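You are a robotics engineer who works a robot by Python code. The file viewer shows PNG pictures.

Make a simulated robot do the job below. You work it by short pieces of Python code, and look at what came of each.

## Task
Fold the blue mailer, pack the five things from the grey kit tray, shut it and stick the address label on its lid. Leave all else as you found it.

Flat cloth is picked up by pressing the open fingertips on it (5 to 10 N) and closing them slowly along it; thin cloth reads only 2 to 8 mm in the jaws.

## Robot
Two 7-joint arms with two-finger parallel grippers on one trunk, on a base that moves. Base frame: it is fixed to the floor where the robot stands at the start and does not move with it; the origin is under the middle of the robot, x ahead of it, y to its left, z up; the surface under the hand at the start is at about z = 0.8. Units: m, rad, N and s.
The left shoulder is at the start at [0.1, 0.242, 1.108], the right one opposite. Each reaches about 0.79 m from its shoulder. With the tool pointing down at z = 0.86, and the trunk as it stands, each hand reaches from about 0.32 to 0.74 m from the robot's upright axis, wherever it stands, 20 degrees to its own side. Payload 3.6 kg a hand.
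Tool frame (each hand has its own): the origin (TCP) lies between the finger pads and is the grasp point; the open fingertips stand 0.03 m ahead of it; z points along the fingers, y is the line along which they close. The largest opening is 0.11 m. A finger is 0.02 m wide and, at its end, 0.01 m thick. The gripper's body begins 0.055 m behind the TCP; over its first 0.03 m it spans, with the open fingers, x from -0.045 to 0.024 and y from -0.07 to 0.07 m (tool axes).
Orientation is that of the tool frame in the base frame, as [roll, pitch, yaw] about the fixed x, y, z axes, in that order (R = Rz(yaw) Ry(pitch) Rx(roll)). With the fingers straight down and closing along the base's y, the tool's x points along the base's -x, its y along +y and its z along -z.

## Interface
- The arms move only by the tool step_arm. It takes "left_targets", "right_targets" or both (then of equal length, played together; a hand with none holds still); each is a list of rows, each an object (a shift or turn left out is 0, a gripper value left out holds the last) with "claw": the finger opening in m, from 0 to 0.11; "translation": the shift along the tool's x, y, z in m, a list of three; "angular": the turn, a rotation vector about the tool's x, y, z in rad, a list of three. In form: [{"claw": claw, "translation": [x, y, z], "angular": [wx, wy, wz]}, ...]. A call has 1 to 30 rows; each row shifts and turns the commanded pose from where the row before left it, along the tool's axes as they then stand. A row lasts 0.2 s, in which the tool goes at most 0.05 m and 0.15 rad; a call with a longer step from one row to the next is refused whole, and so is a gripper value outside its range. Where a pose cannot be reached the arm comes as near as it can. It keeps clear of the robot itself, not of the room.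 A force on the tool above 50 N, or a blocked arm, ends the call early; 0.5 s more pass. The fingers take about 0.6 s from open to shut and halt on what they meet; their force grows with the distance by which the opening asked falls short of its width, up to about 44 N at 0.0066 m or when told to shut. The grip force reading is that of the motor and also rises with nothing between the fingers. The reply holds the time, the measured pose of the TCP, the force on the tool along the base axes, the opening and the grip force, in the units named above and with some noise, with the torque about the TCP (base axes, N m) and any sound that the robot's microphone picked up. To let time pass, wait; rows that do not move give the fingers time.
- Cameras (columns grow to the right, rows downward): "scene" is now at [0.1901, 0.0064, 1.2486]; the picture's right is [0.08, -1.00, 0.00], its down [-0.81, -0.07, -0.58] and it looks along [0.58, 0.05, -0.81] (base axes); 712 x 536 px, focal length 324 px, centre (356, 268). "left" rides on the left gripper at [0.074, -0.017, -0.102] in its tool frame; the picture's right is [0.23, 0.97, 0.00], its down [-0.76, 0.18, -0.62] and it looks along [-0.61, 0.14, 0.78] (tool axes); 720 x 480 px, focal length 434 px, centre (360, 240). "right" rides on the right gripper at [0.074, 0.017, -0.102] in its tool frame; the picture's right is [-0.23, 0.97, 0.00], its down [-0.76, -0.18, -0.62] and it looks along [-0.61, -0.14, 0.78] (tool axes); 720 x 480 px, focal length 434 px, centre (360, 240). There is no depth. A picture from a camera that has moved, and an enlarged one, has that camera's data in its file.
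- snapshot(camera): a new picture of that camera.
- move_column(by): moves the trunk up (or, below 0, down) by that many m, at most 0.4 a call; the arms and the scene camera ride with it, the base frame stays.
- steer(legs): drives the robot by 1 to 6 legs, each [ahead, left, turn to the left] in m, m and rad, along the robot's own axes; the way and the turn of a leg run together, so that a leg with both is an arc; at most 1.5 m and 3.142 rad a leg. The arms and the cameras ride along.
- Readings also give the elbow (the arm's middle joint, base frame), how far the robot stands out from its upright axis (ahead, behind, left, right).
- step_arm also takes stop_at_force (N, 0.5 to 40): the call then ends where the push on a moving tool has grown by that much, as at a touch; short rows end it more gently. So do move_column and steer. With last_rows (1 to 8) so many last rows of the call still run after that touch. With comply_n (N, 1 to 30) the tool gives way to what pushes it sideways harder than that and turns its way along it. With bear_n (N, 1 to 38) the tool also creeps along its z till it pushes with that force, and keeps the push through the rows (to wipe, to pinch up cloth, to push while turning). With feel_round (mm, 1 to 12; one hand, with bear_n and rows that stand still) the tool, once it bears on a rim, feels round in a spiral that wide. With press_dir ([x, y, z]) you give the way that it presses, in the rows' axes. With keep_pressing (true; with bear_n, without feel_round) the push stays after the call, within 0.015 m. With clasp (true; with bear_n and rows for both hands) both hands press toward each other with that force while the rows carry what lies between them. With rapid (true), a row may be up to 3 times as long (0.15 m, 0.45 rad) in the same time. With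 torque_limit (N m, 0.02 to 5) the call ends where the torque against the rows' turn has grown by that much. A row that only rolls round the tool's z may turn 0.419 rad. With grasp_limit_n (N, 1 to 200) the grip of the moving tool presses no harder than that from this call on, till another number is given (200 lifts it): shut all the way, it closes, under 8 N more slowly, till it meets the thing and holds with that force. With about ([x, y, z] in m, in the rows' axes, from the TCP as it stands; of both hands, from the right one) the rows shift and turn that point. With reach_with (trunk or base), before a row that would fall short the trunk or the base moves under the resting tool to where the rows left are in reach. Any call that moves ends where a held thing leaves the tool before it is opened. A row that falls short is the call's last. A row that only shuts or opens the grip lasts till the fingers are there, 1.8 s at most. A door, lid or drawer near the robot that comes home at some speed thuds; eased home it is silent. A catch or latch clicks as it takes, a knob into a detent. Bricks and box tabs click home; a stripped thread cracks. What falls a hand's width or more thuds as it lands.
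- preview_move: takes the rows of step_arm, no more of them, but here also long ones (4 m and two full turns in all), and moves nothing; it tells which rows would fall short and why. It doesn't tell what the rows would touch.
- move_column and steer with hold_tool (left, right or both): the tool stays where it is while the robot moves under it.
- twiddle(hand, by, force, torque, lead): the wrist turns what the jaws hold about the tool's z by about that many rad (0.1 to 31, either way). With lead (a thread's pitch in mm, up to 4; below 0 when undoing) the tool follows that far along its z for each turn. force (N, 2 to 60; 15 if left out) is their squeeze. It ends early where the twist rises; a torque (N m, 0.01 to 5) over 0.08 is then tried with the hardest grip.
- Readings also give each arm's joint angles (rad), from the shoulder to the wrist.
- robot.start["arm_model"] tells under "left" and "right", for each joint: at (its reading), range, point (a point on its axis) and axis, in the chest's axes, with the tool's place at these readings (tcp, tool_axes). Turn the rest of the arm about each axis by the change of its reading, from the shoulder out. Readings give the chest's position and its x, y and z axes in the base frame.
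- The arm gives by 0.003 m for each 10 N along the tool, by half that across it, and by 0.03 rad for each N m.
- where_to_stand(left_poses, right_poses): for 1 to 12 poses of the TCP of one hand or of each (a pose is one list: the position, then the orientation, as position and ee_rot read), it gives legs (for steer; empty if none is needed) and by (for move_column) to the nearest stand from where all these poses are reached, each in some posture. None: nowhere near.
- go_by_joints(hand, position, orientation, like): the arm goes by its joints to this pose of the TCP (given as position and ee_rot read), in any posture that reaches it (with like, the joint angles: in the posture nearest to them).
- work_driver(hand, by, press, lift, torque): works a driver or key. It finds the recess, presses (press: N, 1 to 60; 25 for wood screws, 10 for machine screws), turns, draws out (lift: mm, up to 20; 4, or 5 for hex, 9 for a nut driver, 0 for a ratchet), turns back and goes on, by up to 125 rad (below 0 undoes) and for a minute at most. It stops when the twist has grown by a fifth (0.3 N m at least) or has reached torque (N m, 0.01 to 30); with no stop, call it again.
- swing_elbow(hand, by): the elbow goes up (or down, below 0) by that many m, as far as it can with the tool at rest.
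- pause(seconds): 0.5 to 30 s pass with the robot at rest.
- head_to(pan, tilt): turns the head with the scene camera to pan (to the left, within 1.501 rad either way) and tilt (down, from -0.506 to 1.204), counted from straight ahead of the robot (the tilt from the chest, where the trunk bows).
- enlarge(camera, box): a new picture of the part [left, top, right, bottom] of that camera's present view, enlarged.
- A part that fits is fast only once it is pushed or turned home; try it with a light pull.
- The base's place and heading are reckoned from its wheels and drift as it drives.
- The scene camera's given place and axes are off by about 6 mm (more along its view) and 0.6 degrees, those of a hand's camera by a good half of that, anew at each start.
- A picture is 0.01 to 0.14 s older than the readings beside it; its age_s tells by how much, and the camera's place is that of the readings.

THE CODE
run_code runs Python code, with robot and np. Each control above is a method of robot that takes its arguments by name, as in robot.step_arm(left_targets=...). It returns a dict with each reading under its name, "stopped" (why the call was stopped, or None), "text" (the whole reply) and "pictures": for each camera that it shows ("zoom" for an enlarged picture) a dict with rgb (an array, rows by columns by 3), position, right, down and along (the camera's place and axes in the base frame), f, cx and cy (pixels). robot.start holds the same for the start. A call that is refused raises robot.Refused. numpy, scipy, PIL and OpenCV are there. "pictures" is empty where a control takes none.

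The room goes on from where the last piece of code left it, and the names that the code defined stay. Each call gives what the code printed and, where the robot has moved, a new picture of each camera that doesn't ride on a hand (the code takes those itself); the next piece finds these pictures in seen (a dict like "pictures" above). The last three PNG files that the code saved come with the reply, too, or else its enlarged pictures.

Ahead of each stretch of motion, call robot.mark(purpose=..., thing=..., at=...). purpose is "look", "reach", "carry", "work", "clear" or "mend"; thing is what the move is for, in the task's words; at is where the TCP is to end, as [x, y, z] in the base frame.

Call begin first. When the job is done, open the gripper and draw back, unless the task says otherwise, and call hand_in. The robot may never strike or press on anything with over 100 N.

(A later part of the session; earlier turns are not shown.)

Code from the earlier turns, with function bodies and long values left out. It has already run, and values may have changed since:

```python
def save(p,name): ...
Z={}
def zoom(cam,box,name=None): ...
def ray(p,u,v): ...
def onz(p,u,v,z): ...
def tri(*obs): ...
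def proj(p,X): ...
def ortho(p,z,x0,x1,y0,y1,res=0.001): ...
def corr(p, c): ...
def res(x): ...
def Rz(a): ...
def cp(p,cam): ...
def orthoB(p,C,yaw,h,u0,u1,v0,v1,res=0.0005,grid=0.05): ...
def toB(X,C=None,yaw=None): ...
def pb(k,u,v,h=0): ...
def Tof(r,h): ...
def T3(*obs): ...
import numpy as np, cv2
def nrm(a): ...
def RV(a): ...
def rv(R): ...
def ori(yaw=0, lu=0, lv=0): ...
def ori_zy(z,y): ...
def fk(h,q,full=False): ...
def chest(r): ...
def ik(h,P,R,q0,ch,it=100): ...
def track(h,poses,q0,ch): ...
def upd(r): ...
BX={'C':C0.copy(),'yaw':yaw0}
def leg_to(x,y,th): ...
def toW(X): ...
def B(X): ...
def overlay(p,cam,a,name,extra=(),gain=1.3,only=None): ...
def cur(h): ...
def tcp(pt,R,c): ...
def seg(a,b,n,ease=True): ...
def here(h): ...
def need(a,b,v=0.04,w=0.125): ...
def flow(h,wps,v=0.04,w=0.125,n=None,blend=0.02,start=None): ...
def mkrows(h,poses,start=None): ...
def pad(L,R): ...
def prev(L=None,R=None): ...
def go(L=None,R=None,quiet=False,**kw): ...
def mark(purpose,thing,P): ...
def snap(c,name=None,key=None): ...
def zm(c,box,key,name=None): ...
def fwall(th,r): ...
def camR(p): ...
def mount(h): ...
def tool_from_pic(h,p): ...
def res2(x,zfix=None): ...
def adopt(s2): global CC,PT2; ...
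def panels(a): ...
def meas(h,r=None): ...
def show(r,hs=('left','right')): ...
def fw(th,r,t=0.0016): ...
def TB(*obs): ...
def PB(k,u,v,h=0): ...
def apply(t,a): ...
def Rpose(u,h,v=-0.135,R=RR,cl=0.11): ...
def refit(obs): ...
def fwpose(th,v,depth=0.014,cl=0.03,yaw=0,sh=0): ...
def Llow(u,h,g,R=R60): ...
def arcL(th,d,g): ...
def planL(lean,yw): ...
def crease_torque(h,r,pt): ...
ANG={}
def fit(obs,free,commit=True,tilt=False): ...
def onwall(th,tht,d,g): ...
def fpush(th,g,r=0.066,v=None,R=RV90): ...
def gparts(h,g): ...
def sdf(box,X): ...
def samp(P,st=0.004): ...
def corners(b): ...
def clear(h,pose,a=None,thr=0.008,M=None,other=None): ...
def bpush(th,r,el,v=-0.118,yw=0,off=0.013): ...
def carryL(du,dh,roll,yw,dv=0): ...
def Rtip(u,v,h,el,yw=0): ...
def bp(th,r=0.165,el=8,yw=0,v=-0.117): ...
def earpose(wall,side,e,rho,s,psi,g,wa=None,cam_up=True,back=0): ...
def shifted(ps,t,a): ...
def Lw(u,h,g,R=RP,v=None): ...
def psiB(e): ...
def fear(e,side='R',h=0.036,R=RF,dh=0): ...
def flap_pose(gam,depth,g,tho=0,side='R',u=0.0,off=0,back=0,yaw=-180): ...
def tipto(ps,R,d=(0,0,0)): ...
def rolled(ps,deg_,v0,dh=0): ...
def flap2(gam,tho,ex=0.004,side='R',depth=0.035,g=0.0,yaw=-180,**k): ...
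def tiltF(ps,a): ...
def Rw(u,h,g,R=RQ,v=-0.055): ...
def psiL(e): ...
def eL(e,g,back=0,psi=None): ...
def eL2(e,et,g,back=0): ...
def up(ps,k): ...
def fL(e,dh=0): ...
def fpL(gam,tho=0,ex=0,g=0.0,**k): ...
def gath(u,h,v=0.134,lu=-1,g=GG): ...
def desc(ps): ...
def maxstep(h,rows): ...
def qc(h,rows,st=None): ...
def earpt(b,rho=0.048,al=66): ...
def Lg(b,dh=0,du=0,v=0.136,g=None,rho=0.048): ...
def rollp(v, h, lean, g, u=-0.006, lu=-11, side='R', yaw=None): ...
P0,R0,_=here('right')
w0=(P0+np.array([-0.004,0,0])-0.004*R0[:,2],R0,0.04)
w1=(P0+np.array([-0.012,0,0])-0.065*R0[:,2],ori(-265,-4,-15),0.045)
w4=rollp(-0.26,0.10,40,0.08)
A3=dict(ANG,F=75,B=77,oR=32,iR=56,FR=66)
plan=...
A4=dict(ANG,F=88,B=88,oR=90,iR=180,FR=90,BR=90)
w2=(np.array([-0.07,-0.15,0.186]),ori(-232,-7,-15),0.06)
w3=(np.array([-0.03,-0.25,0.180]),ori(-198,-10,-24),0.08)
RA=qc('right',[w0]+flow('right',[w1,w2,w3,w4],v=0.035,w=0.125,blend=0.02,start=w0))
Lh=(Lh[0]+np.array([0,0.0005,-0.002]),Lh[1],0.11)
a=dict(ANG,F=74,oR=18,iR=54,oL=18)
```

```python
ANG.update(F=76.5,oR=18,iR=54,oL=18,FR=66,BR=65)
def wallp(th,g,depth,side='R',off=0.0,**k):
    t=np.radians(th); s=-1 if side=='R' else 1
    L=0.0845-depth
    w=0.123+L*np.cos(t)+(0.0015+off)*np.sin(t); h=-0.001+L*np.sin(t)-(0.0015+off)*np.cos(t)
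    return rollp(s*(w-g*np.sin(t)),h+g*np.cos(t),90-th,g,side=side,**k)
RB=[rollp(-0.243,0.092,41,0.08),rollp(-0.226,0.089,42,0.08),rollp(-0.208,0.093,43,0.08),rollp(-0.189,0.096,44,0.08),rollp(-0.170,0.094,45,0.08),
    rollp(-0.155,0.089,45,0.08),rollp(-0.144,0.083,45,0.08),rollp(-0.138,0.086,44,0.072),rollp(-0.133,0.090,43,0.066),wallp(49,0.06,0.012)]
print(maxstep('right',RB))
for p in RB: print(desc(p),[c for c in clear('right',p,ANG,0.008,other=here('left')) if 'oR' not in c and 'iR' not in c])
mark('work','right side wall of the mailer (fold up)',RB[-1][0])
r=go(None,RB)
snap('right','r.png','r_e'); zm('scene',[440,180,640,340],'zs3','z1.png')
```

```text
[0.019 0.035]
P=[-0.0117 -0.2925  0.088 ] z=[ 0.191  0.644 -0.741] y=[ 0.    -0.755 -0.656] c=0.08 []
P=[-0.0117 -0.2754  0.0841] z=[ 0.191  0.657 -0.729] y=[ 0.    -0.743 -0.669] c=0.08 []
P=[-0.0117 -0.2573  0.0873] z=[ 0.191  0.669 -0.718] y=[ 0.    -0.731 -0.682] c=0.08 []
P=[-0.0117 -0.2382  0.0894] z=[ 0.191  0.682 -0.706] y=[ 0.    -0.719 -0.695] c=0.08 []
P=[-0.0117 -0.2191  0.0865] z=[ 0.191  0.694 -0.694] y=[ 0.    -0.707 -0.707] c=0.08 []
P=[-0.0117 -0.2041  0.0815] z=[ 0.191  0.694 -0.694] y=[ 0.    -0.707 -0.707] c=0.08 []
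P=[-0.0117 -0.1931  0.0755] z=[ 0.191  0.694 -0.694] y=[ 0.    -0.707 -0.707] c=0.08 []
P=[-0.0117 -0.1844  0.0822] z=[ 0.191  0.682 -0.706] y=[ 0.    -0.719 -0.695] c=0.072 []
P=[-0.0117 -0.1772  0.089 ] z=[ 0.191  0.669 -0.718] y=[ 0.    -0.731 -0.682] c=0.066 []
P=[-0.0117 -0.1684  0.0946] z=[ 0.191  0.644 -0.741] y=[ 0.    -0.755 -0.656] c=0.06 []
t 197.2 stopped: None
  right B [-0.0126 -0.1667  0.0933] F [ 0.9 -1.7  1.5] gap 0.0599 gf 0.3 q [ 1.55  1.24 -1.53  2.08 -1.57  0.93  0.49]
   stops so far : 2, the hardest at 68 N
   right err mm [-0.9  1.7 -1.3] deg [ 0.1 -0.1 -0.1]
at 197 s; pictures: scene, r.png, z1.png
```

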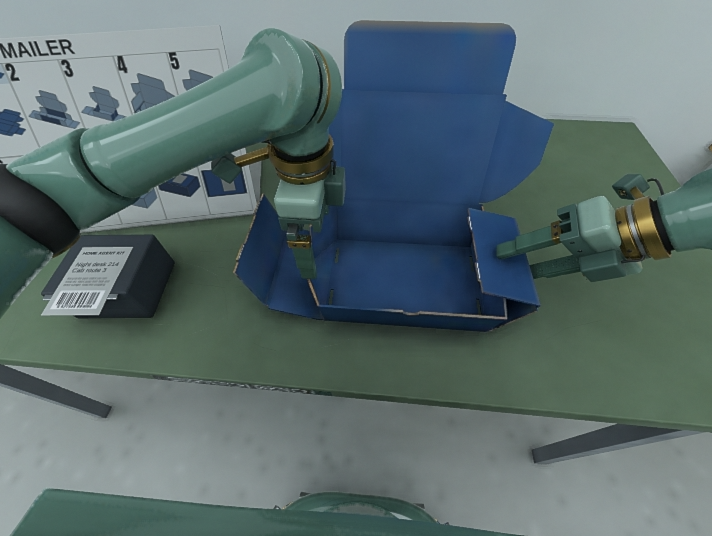

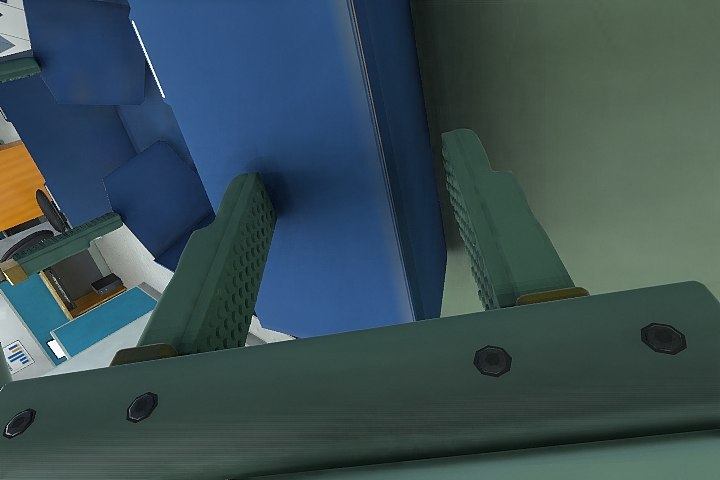

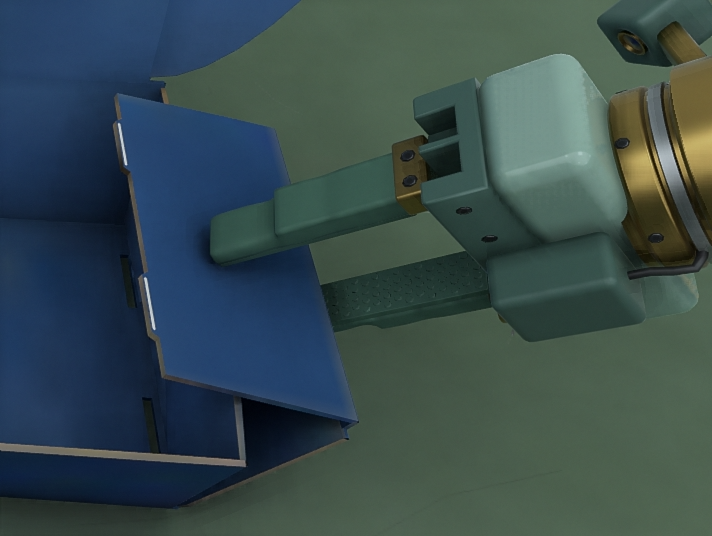

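```python
obs=[('zs3',347,439,'oR',2),('zs3',357,421,'iR',3),('zs3',163,376,'iR',2),('zs3',117,94,'iR',1),('zs3',275,128,'iR',0),('zs3',244,463,'F',2),('zs3',163,84,'B',2),
('zs3',143,398,'slot-1-1',0),('zs3',120,255,'slot-11',3),('zs3',128,307,'slot-11',0),('zs3',178,507,'oR',3)]
ANG.update(oR=55,iR=100)
f=fit(obs,['oR','iR','F','B'],commit=False); a=dict(ANG,**{k:f[k] for k in ('oR','iR','F','B')}); a['FR']=86
overlay(Z['r_e'],'right',a,'or.png'); overlay(Z['zs3'],'scene',a,'os.png')
snap('left','l.png','l_e')
```

```text
{'x': 1.1, 'y': -0.1, 'yaw': -0.2, 'oR': 57.0, 'iR': 108.3, 'F': 75.9, 'B': 73.9} res px [6.8 5.2 1.  0.8 4.9 0.5 2.2 2.  1.4 0.5 0.4]
at 197 s; pictures: or.png, os.png, l.png
```

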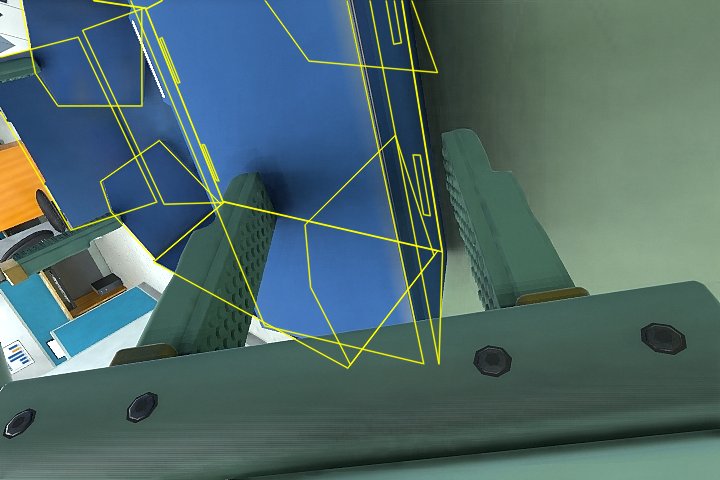

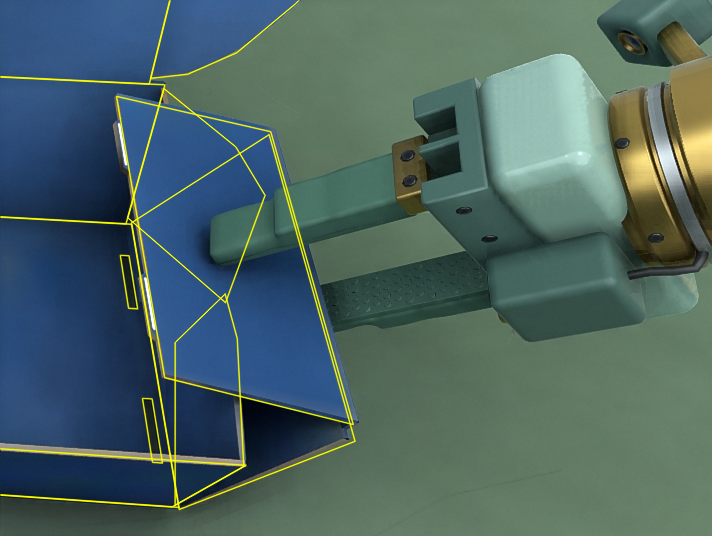

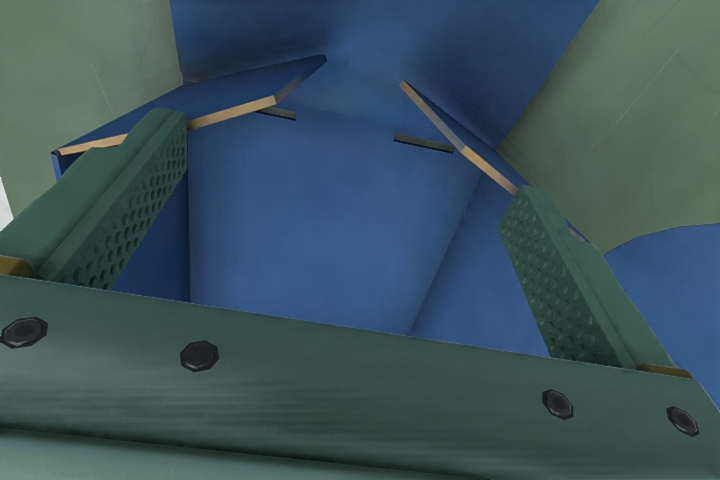

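```python
ANG.update(oR=57,iR=108,F=75.9,B=73.9,FR=86,BR=86)
def cn(b,s=0.0761,q=0.0485):
    b=np.radians(b); return 0.0816+s*np.cos(b)-q*np.sin(b), s*np.sin(b)+q*np.cos(b)
L0=here('left')
def Lgat(f,bt=87.5):
    bF=75.9+f*(bt-75.9); bB=73.9+f*(bt-73.9)
    dF=cn(75.9)[0]-cn(bF)[0]; dB=cn(73.9)[0]-cn(bB)[0]
    dh=0.5*(cn(bF)[1]+cn(bB)[1]-cn(75.9)[1]-cn(73.9)[1])
    return (L0[0]+np.array([(dF-dB)/2,0,dh]),L0[1],0.11-dF-dB)
LC=[Lgat(f) for f in (0.25,0.5,0.75,1.0)]
RC=[wallp(t,g,0.012) for t,g in ((52,0.06),(57,0.06),(63,0.06),(70,0.06),(77,0.056),(84,0.056),(89,0.056))]
for p in LC: print(desc(p))
A5=dict(ANG,F=87.5,B=87.5,FR=88,BR=88)
for p in RC: print(desc(p),[c for c in clear('right',p,A5,0.012,other=LC[-1]) if 'oR' not in c and 'iR' not in c])
print(clear('left',LC[-1],A5,0.012))
print(maxstep('right',RC))
mark('work','right side wall of the mailer (fold up)',RC[-1][0])
r=go(LC,RC)
snap('left','l.png','l_f'); snap('right','r.png','r_f'); zm('scene',[290,160,570,350],'zs4','z1.png')
```

```text
P=[-0.0008  0.1365  0.1104] z=[ 0.  0. -1.] y=[1. 0. 0.] c=0.10061561406800723
P=[-0.0012  0.1365  0.1085] z=[ 0.  0. -1.] y=[1. 0. 0.] c=0.09142288887129096
P=[-0.0015  0.1365  0.1064] z=[ 0.  0. -1.] y=[1. 0. 0.] c=0.08245014698434242
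P=[-0.0019  0.1365  0.104 ] z=[ 0.  0. -1.] y=[1. 0. 0.] c=0.07372502746829024
P=[-0.0117 -0.1633  0.0969] z=[ 0.191  0.604 -0.774] y=[ 0.    -0.788 -0.616] c=0.06 []
P=[-0.0117 -0.1546  0.1   ] z=[ 0.191  0.535 -0.823] y=[ 0.    -0.839 -0.545] c=0.06 []
P=[-0.0117 -0.1439  0.1028] z=[ 0.191  0.446 -0.875] y=[ 0.    -0.891 -0.454] c=0.06 []
P=[-0.0117 -0.1311  0.1045] z=[ 0.191  0.336 -0.922] y=[ 0.    -0.94  -0.342] c=0.06 []
P=[-0.0117 -0.1201  0.1043] z=[ 0.191  0.221 -0.956] y=[ 0.    -0.974 -0.225] c=0.056 []
P=[-0.0117 -0.1073  0.1032] z=[ 0.191  0.103 -0.976] y=[ 0.    -0.995 -0.105] c=0.056 ['tip+/FR 10', 'tip+/BR 12']
P=[-0.0117 -0.0983  0.1014] z=[ 0.191  0.017 -0.981] y=[ 0.    -1.    -0.017] c=0.056 ['tip+/FR 3', 'tip+/BR 8']
['tip-/FL -4', 'tip+/BL -4']
[0.013 0.122]
t 199.0 stopped: None
  left B [0.0017 0.1373 0.1087] F [ 4.9  4.2 14.4] gap 0.0726 gf 0.0 q [ 1.48  0.45 -1.19  1.82  2.24 -2.38  0.61]
  right B [-0.0111 -0.0963  0.1013] F [-0.1 -2.6  0.4] gap 0.0565 gf 1.5 q [ 1.94  0.69 -1.79  2.09 -2.22  1.62  0.95]
   stops so far : 2, the hardest at 68 N
   left err mm [3.5 0.8 4.7] deg [0.1 0.1 0.1]
   right err mm [ 0.7  2.  -0.1] deg [-0.1 -0.3 -0.1]
at 199 s; pictures: scene, l.png, r.png, z1.png
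```

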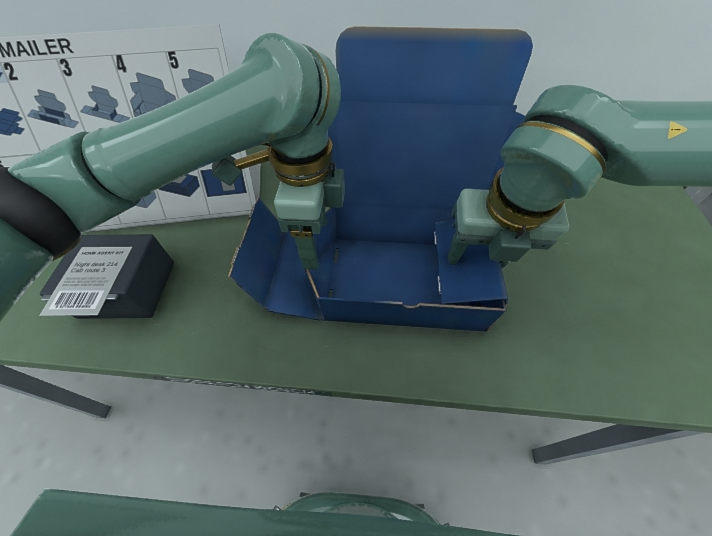

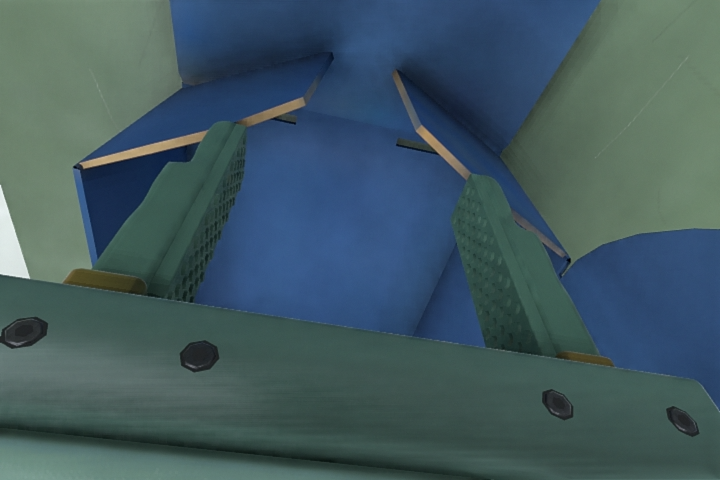

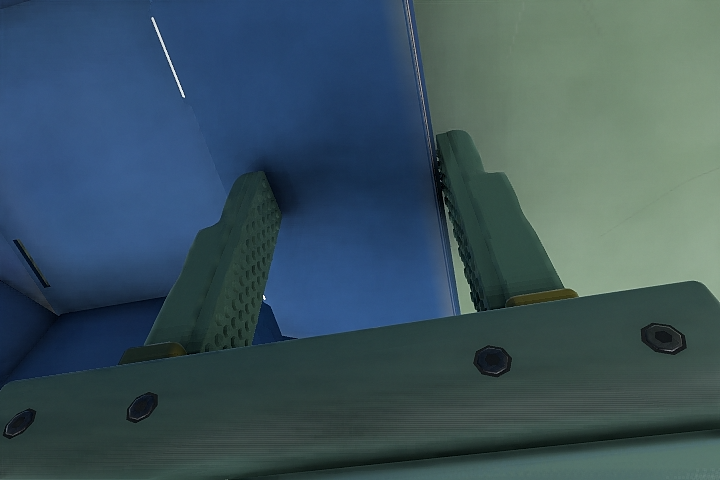

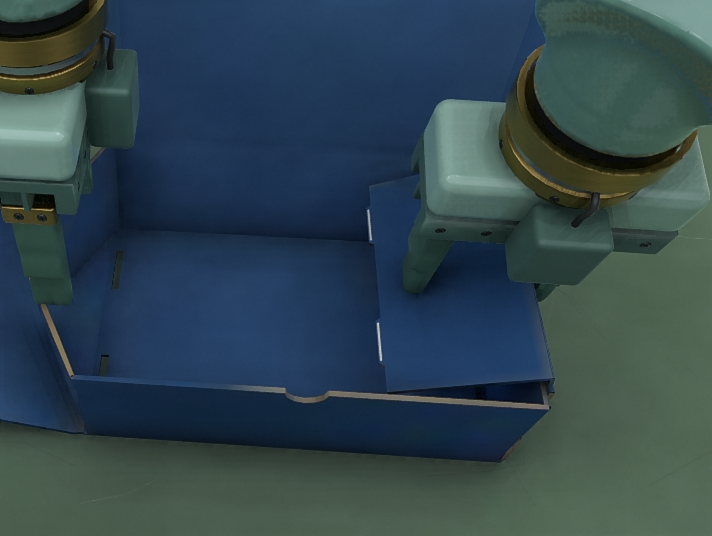

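```python
obs=[('l_f',394,72,'BL',1),('l_f',417,131,'BL',2),('l_f',331,55,'FL',1),('l_f',305,104,'FL',2),('l_f',81,168,'FL',4),('l_f',567,262,'BL',4),
('l_f',396,146,'slot11',0),('l_f',398,139,'slot11',1),('l_f',296,123,'slot1-1',0),
('zs4',548,407,'F',2),('zs4',73,377,'F',1),('zs4',387,392,'iR',2),('zs4',370,186,'iR',1),('zs4',552,380,'iR',3),('zs4',502,461,'F',3),('zs4',85,433,'F',0),('zs4',119,289,'slot11',0),('zs4',123,251,'slot11',3)]
ANG.update(oR=89,iR=104,F=85,B=85,FR=89,BR=89)
f=fit(obs,['oR','iR','F','B','FL','BL'],commit=False); a=dict(ANG,**{k:f[k] for k in ('oR','iR','F','B','FL','BL')})
overlay(Z['r_f'],'right',a,'or.png'); overlay(Z['zs4'],'scene',a,'os.png'); overlay(Z['l_f'],'left',a,'ol.png')
```

```text
{'x': 0.9, 'y': 0.3, 'yaw': 0.0, 'oR': 87.8, 'iR': 111.6, 'F': 84.1, 'B': 85.3, 'FL': 62.9, 'BL': 64.0} res px [0.9 1.4 1.9 0.2 1.9 3.8 1.  0.3 2.2 1.5 2.2 0.6 0.1 1.  6.2 3.7 0.3 1.4]
at 199 s; pictures: or.png, os.png, ol.png
```

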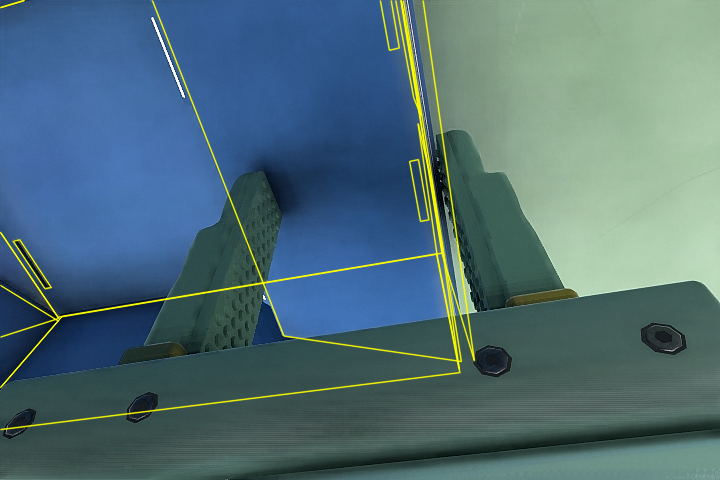

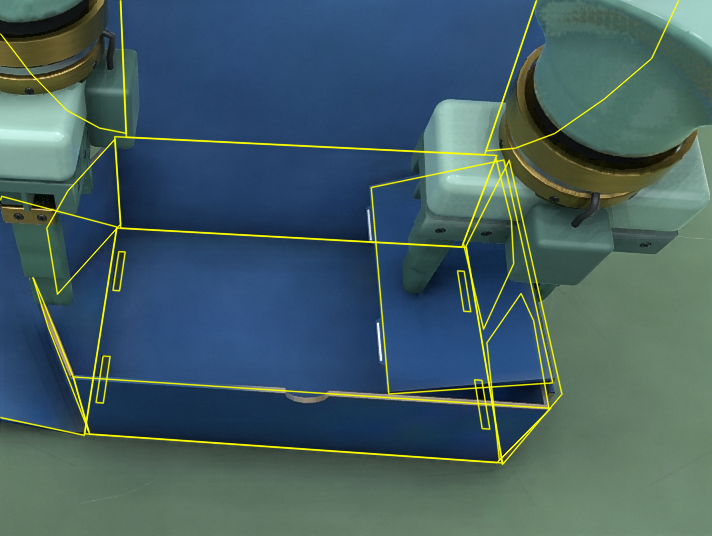

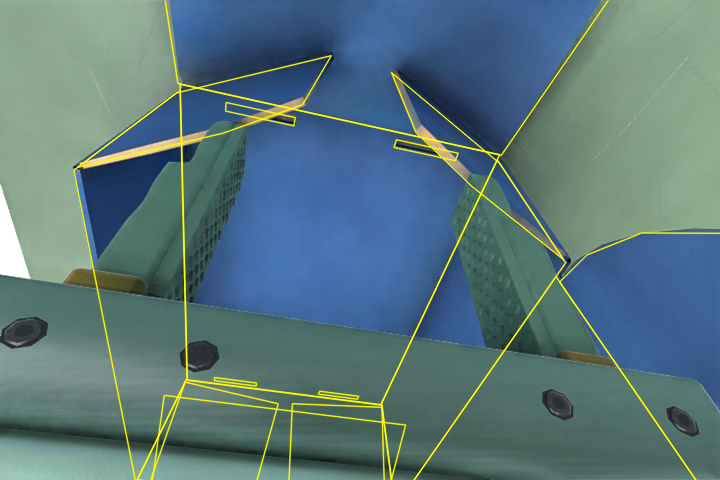

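```python
ANG.update(F=84.1,B=85.3,FL=62.9,BL=64,oR=89,iR=111)
L1=here('left'); LD=[(L1[0]+np.array([0.002,0.0005,0.0]),L1[1],0.068)]
gd=[(0.056,0.018),(0.052,0.025),(0.047,0.032),(0.042,0.039),(0.037,0.045),(0.032,0.050),(0.027,0.053),(0.022,0.055),(0.017,0.056),(0.0125,0.057),(0.008,0.058)]
offs=[0.002,0.003,0.003,0.003,0.003,0.003,0.003,0.003,0.003,0.002,0.001]
RD=[wallp(90,g,d,off=o) for (g,d),o in zip(gd,offs)]
cl=[0.056]+[p[2] for p in RD]
RD=[(p[0],p[1],c) for p,c in zip(RD+[RD[-1]],cl)]
RD.append(RD[-1])
for p in RD: print(desc(p),[c for c in clear('right',p,A5,0.010,other=LC[-1]) if 'oR' not in c and 'iR' not in c and 'FR' not in c and 'BR' not in c])
print(maxstep('right',RD))
mark('work','right inner wall of the mailer (roll in and lock)',RD[-1][0])
r=go(LD,RD)
print(r['text'])
snap('left','l.png','l_g'); snap('right','r.png','r_g'); zm('scene',[290,160,570,350],'zs5','z1.png')
```

```text
P=[-0.0117 -0.0985  0.0949] z=[ 0.191  0.    -0.982] y=[ 0. -1.  0.] c=0.056 []
P=[-0.0117 -0.1015  0.0879] z=[ 0.191  0.    -0.982] y=[ 0. -1.  0.] c=0.056 []
P=[-0.0117 -0.104   0.0809] z=[ 0.191  0.    -0.982] y=[ 0. -1.  0.] c=0.052 []
P=[-0.0117 -0.1065  0.0739] z=[ 0.191  0.    -0.982] y=[ 0. -1.  0.] c=0.047 []
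P=[-0.0117 -0.109   0.0679] z=[ 0.191  0.    -0.982] y=[ 0. -1.  0.] c=0.042 []
P=[-0.0117 -0.1115  0.0629] z=[ 0.191  0.    -0.982] y=[ 0. -1.  0.] c=0.037 []
P=[-0.0117 -0.114   0.0599] z=[ 0.191  0.    -0.982] y=[ 0. -1.  0.] c=0.032 []
P=[-0.0117 -0.1165  0.0579] z=[ 0.191  0.    -0.982] y=[ 0. -1.  0.] c=0.027 []
P=[-0.0117 -0.119   0.0569] z=[ 0.191  0.    -0.982] y=[ 0. -1.  0.] c=0.022 []
P=[-0.0117 -0.1202  0.0559] z=[ 0.191  0.    -0.982] y=[ 0. -1.  0.] c=0.017 []
P=[-0.0117 -0.1215  0.0549] z=[ 0.191  0.    -0.982] y=[ 0. -1.  0.] c=0.0125 []
P=[-0.0117 -0.1215  0.0549] z=[ 0.191  0.    -0.982] y=[ 0. -1.  0.] c=0.008 []
P=[-0.0117 -0.1215  0.0549] z=[ 0.191  0.    -0.982] y=[ 0. -1.  0.] c=0.008 []
[0.008 0.017]
t 201.7 stopped: None
  left B [0.0009 0.1365 0.1092] F [ 0.9  1.9 10.8] gap 0.0676 gf 0.1 q [ 1.48  0.45 -1.19  1.83  2.23 -2.37  0.6 ]
  right B [-0.0115 -0.1192  0.0562] F [ 1.1 -3.9  7.8] gap 0.0093 gf 16.1 q [ 1.86  0.74 -1.85  2.09 -2.31  1.55  0.95]
   left_mean force : [0.83, 1.03, 10.66]
   right_mean force : [-0.25, -2.91, 7.67]
   stops so far : 2, the hardest at 68 N
   left err mm [ 0.8 -0.5  5.2] deg [-0.1 -0.2  0.1]
   right err mm [0.2 2.3 1.3] deg [-0.  -0.3  0.2]
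time_s: 201.7
left_position: [0.5278, -0.0544, 0.9109]
left_ee_rot: [3.138, 0.001, 1.323]
left_wrist_force: [1.3, 1.6, 10.8]
left_mean force: [0.83, 1.03, 10.66]
left_torque: [0.11, 0.11, -0.01]
left_finger_gap: 0.0676
left_grasp_force: 0.1
left_joint angles: [1.477, 0.449, -1.189, 1.826, 2.229, -2.372, 0.604]
left_elbow: [0.4894, 0.2263, 1.0228]
right_position: [0.452, -0.3012, 0.8594]
right_ee_rot: [-3.139, -0.197, -0.248]
right_wrist_force: [0.1, -4.0, 7.8]
right_mean force: [-0.25, -2.91, 7.67]
right_torque: [-0.02, 0.04, 0.13]
right_finger_gap: 0.0093
right_grasp_force: 16.1
right_joint angles: [1.857, 0.74, -1.85, 2.093, -2.306, 1.553, 0.951]
right_elbow: [0.2689, -0.5285, 1.1109]
left joints allow a turn about the tool's z of: [3.84, -3.316]
right joints allow a turn about the tool's z of: [2.443, -4.189]
trunk travel left (down, up): [-0.225, 0.538]
robot x, y, heading: [0.037, -0.0291, -0.247]
stands out: [0.551, 0.317, 0.42, 0.5]
chest position: [0.1125, -0.046, 1.1106]
chest axes: [[0.9453, -0.2372, -0.2239], [0.2434, 0.9699, 0.0003], [0.2171, -0.0548, 0.9746]]
head pan, tilt: [0.084, 0.948]
stops so far: 2, the hardest at 68 N
at 202 s; pictures: scene, l.png, r.png, z1.png
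```

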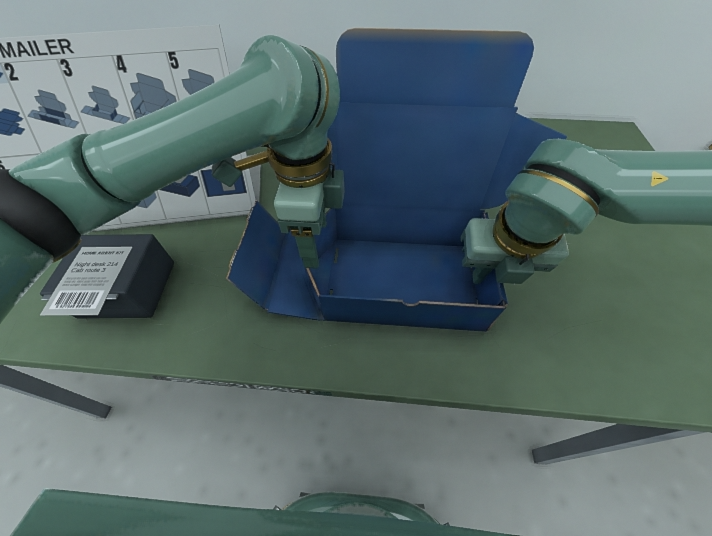

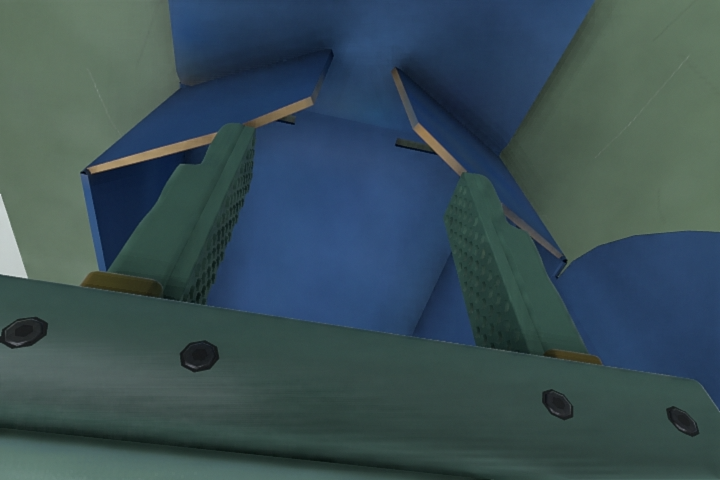

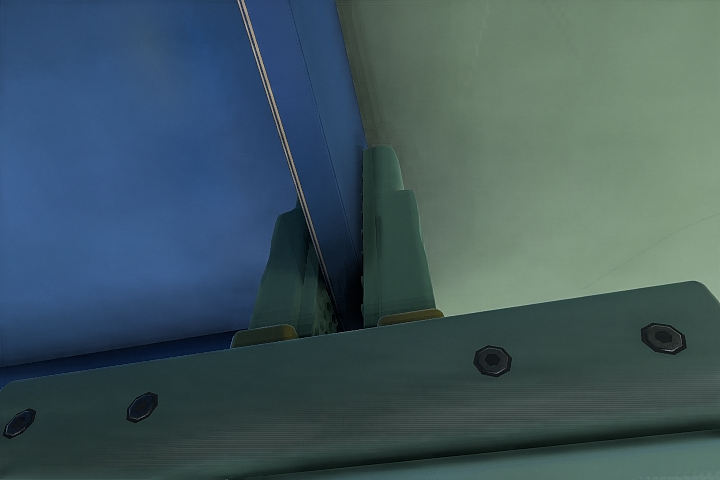

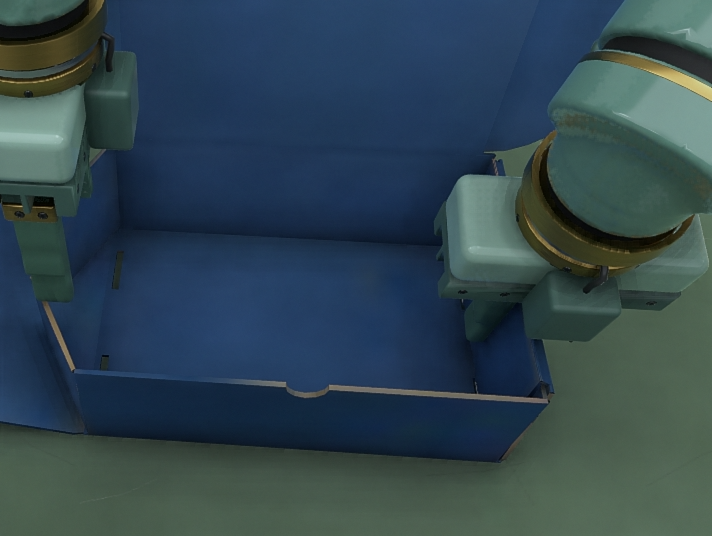

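```python
zm('scene',[440,270,530,340],'zs6','z1.png'); zm('right',[200,0,440,160],'zr6','z2.png')
im=Z['zs6']['rgb'].astype(float); from PIL import Image
Image.fromarray(np.clip(im*2.2,0,255).astype('uint8')).save('z1.png')
a=dict(ANG,F=87,B=87,oR=90,iR=180,FR=90,BR=90); overlay(Z['zs6'],'scene',a,'os.png',gain=2.2)
```

```text
at 202 s; pictures: z2.png, z1.png, os.png
```

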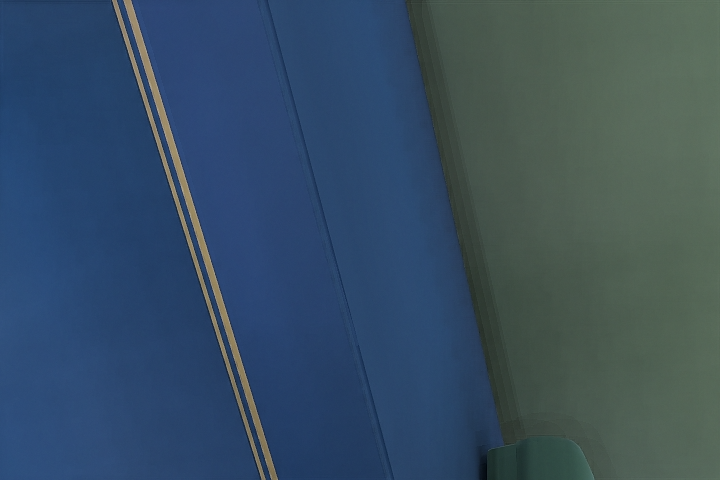

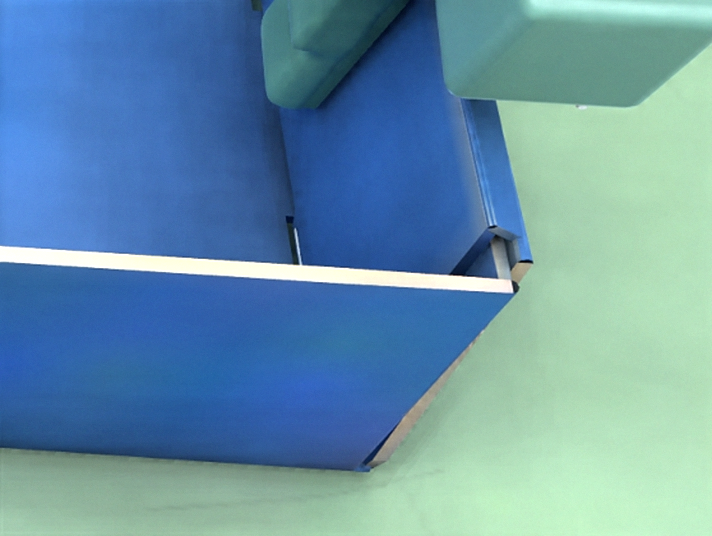

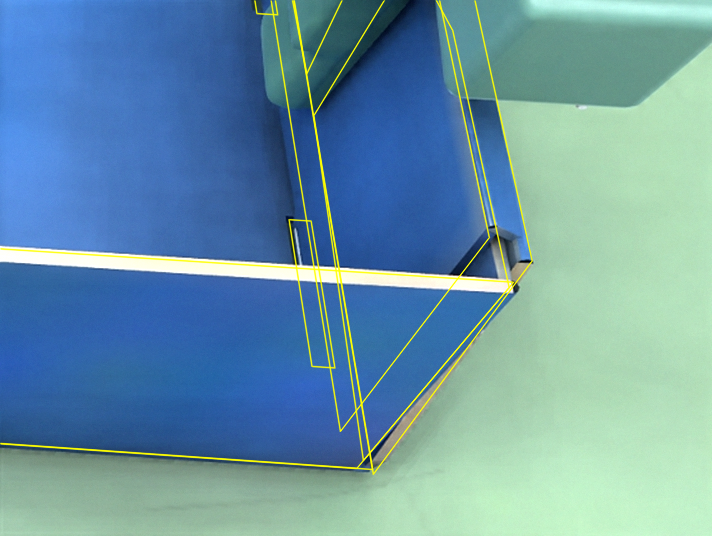

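```python
R1=here('right')
rows=[(R1[0]+np.array([0,-0.0005,-d]),R1[1],0.008) for d in (0.003,0.006,0.009,0.012)]
mark('work','right inner wall of the mailer (press tabs home)',rows[-1][0])
r=go(None,rows)
print([l for l in r['text'].split('\n') if 'sound' in l.lower() or 'click' in l.lower()])
zm('scene',[440,270,530,340],'zs7','z1.png')
Image.fromarray(np.clip(Z['zs7']['rgb'].astype(float)*2.2,0,255).astype('uint8')).save('z1.png')
snap('right','r.png','r_h')
```

```text
t 203.4 stopped: None
  right B [-0.0116 -0.1205  0.051 ] F [ 1.8 -6.7 23.5] gap 0.0086 gf 16.3 q [ 1.84  0.74 -1.86  2.09 -2.33  1.55  0.96]
   stops so far : 2, the hardest at 68 N
   right err mm [0.1 1.5 8.1] deg [-0.2 -0.9  0.2]
[]
at 203 s; pictures: scene, z1.png, r.png
```

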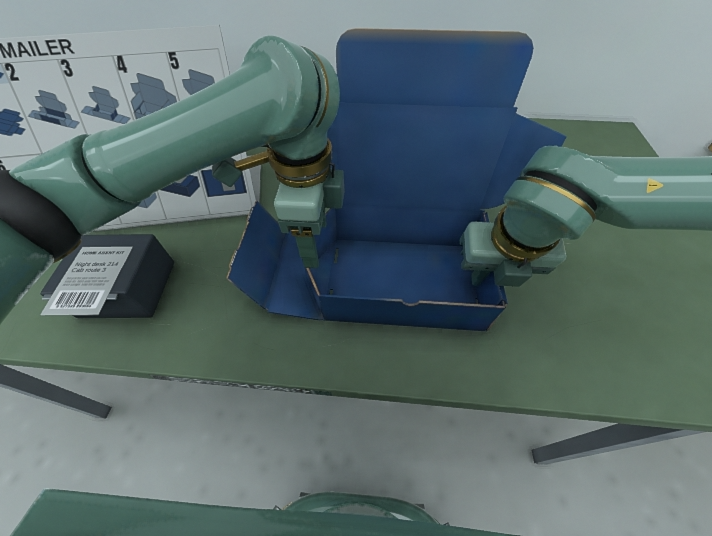

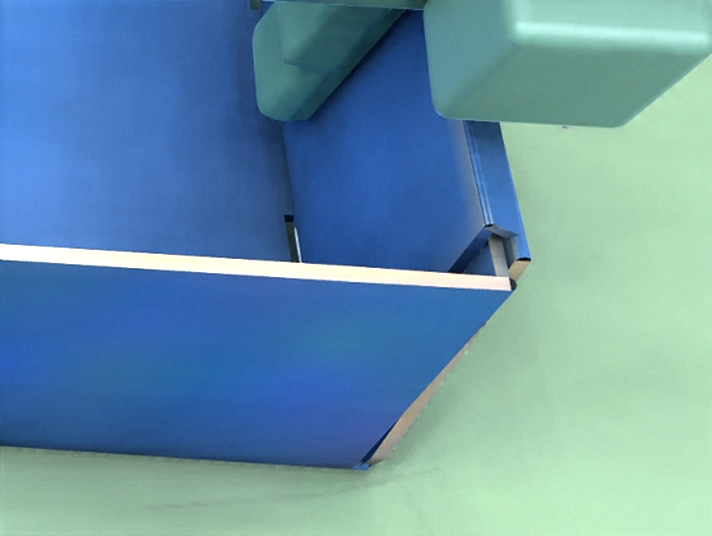

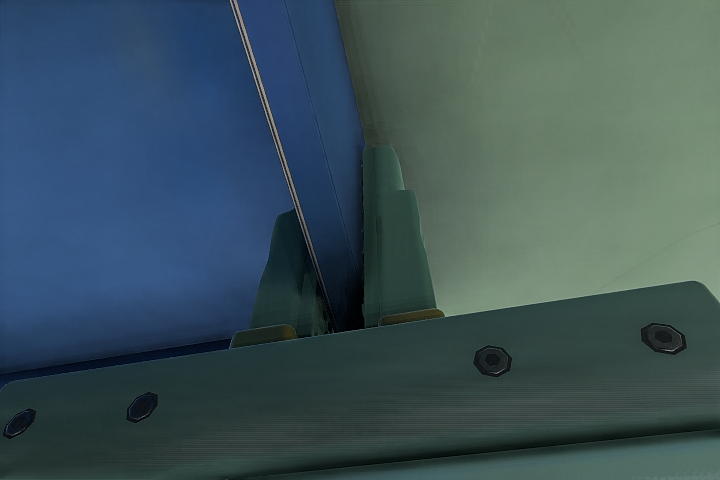

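```python
R2=here('right'); print(desc(R2))
rows=[(R2[0]+np.array([0,-0.0005,-d]),R2[1],0.008) for d in (0.0,0.003,0.006,0.008)]
r=go(None,rows,grasp_limit_n=5)
def snd(r): return [l for l in r['text'].split('\n') if 'sound' in l.lower() or 'click' in l.lower() or 'heard' in l.lower()]
print(snd(r))
def zb(cam,box,key,file,g=2.2):
    zm(cam,box,key,file); Image.fromarray(np.clip(Z[key]['rgb'].astype(float)*g,0,255).astype('uint8')).save(file)
zb('scene',[440,270,530,340],'zs8','z1.png')
snap('right','r.png','r_i')
```

```text
P=[-0.0117 -0.122   0.0429] z=[ 0.191 -0.    -0.982] y=[ 0. -1.  0.] c=0.008
t 204.6 stopped: None
  right B [-0.0106 -0.1209  0.043 ] F [ 0.5 -4.  24.6] gap 0.0087 gf 17.2 q [ 1.83  0.74 -1.86  2.09 -2.35  1.53  0.97]
   stops so far : 2, the hardest at 68 N
   right err mm [1.2 1.6 8.1] deg [-0.1 -0.9  0.2]
[]
at 205 s; pictures: scene, z1.png, r.png
```

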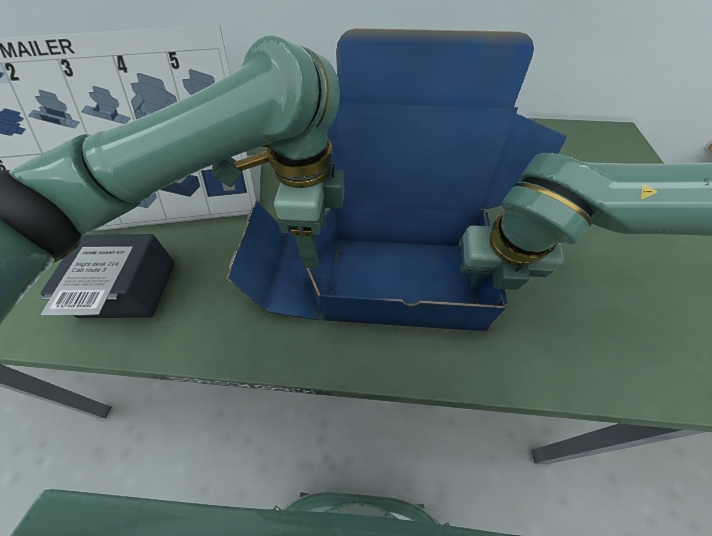

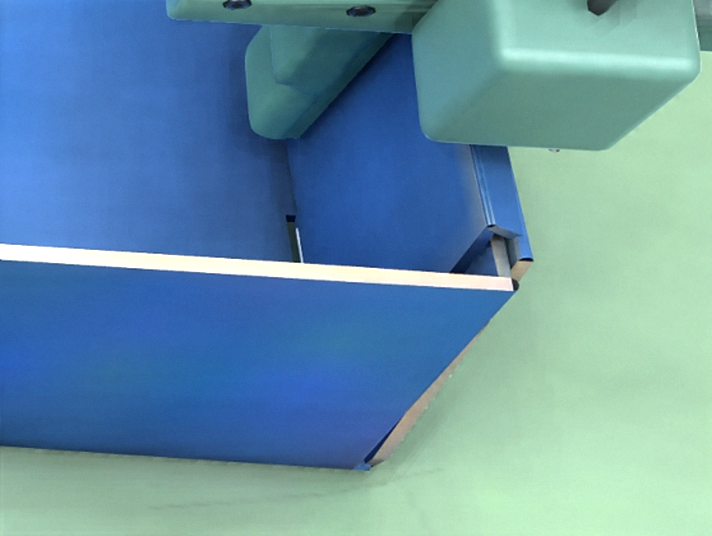

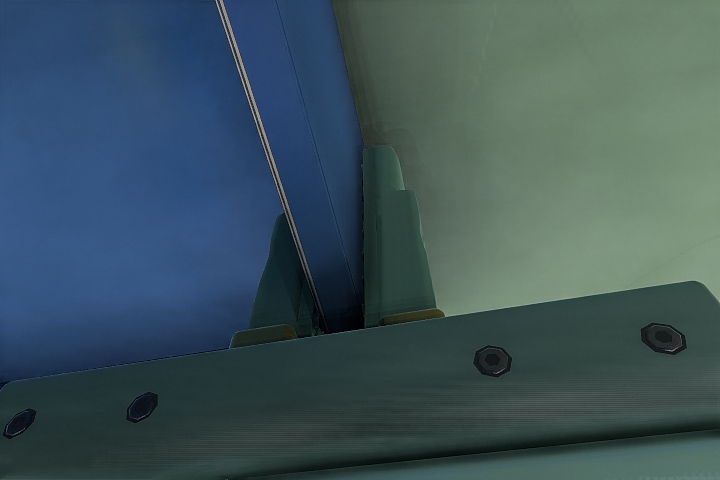

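```python
R3=here('right')
rows=[(R3[0],R3[1],0.0112),(R3[0]+np.array([0,0,-0.001]),R3[1],0.0112),(R3[0]+np.array([0,0,-0.001]),R3[1],0.0112)]
r=go(None,rows)
print(snd(r))
zb('scene',[440,270,530,340],'zs9','z1.png')
snap('right','r.png','r_j')
```

```text
t 206.3 stopped: None
  right B [-0.0139 -0.119   0.0353] F [0.7 1.2 8.9] gap 0.0111 gf 0.7 q [ 1.81  0.73 -1.86  2.07 -2.34  1.52  0.96]
   stops so far : 2, the hardest at 68 N
   right err mm [-2.2  3.5  1.3] deg [ 0.2  0.4 -0.1]
[]
at 206 s; pictures: scene, z1.png, r.png
```

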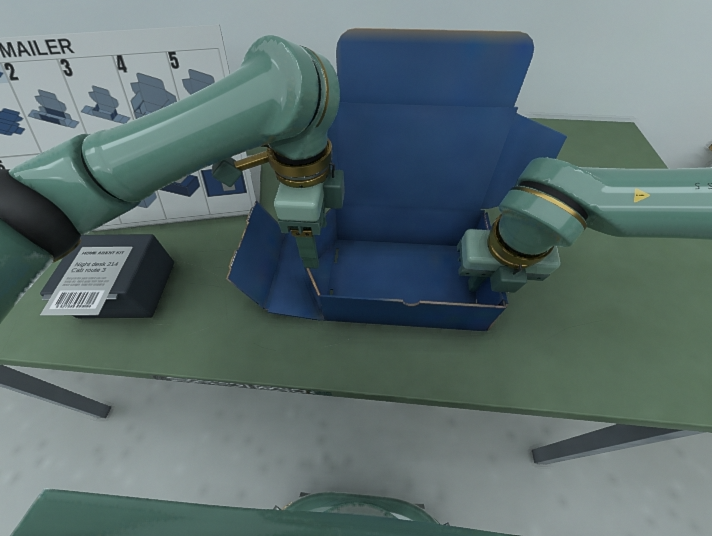

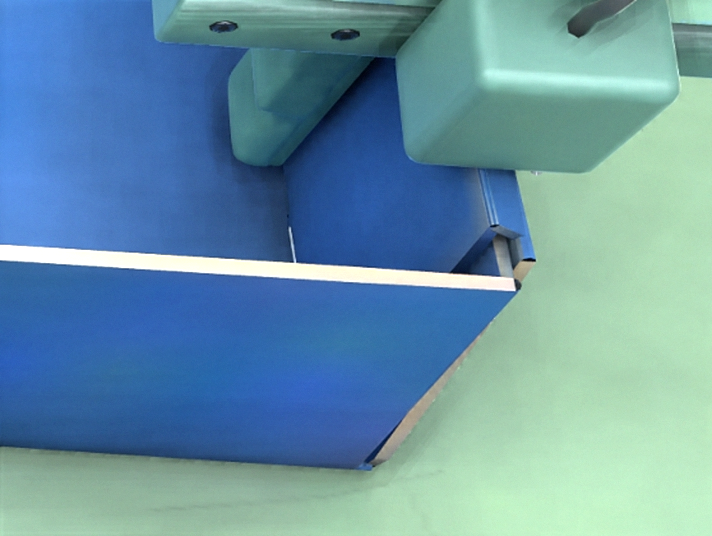

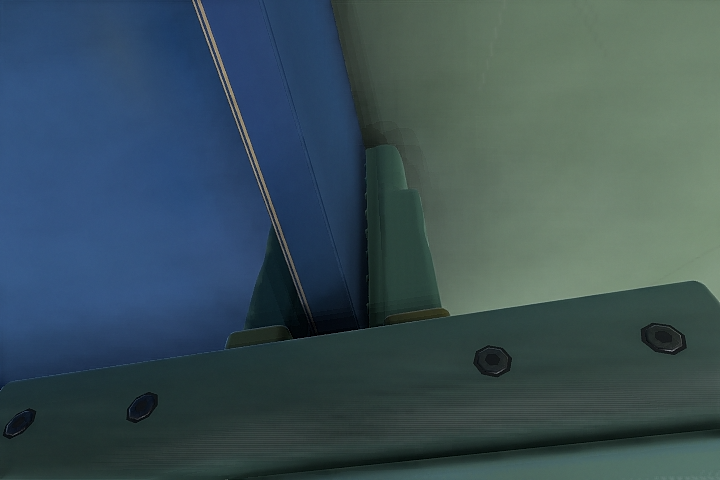

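```python
R4=here('right')
rows=[(R4[0]+np.array([0,0,-0.0015]),R4[1],0.0112),(R4[0]+np.array([0,0,-0.0015]),R4[1],0.006),(R4[0]+np.array([0,0,-0.0015]),R4[1],0.006),(R4[0]+np.array([0,0,-0.0015]),R4[1],0.006)]
r=go(None,rows,grasp_limit_n=8)
print(snd(r))
zb('scene',[440,270,530,340],'zs10','z1.png')
snap('right','r.png','r_k')
```

```text
t 207.8 stopped: None
  right B [-0.0129 -0.1195  0.0364] F [-1.5 -1.6 12.1] gap 0.0089 gf 10.2 q [ 1.81  0.73 -1.86  2.07 -2.34  1.53  0.96]
   left_mean force : [2.03, 0.93, 10.48]
   right_mean force : [-1.59, -0.76, 11.4]
   stops so far : 2, the hardest at 68 N
   right err mm [-1.2  3.   4. ] deg [-0.1  0.4 -0.1]
[]
at 208 s; pictures: scene, z1.png, r.png
```

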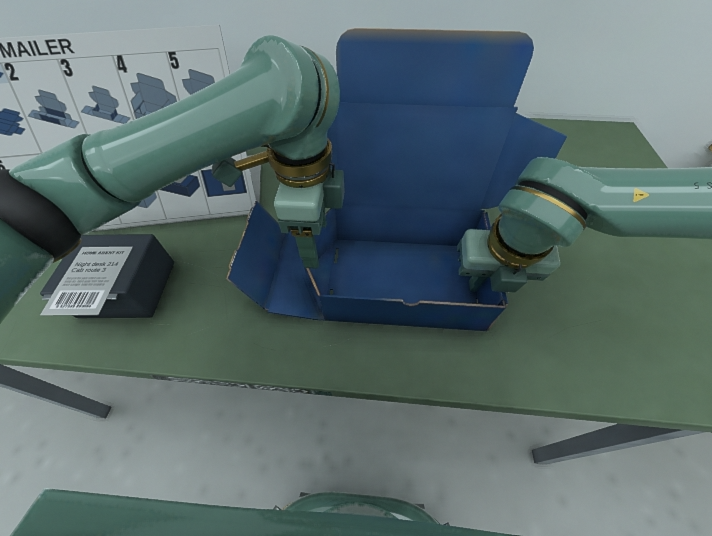

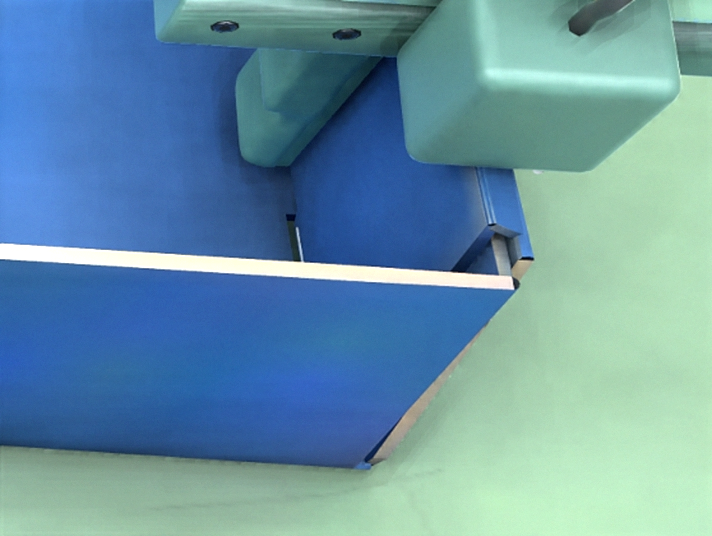

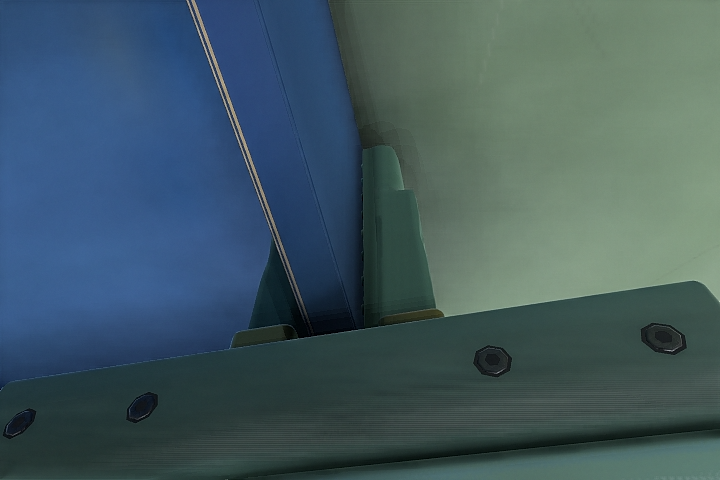

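```python
Rb=Rz(BX['yaw'])
print(r['right_torque'], Rb.T@np.array(r['right_torque']), Rb.T@np.array(r['right_mean force']))
zb('scene',[440,215,540,290],'zs11','z1.png')
zb('scene',[468,282,528,327],'zs12','z2.png',2.5)
snap('left','l.png','l_k')
```

```text
[0.02, 0.38, 0.03] [-0.0746  0.3731  0.03  ] [-1.3527 -1.1296 11.4   ]
at 208 s; pictures: z1.png, z2.png, l.png
```

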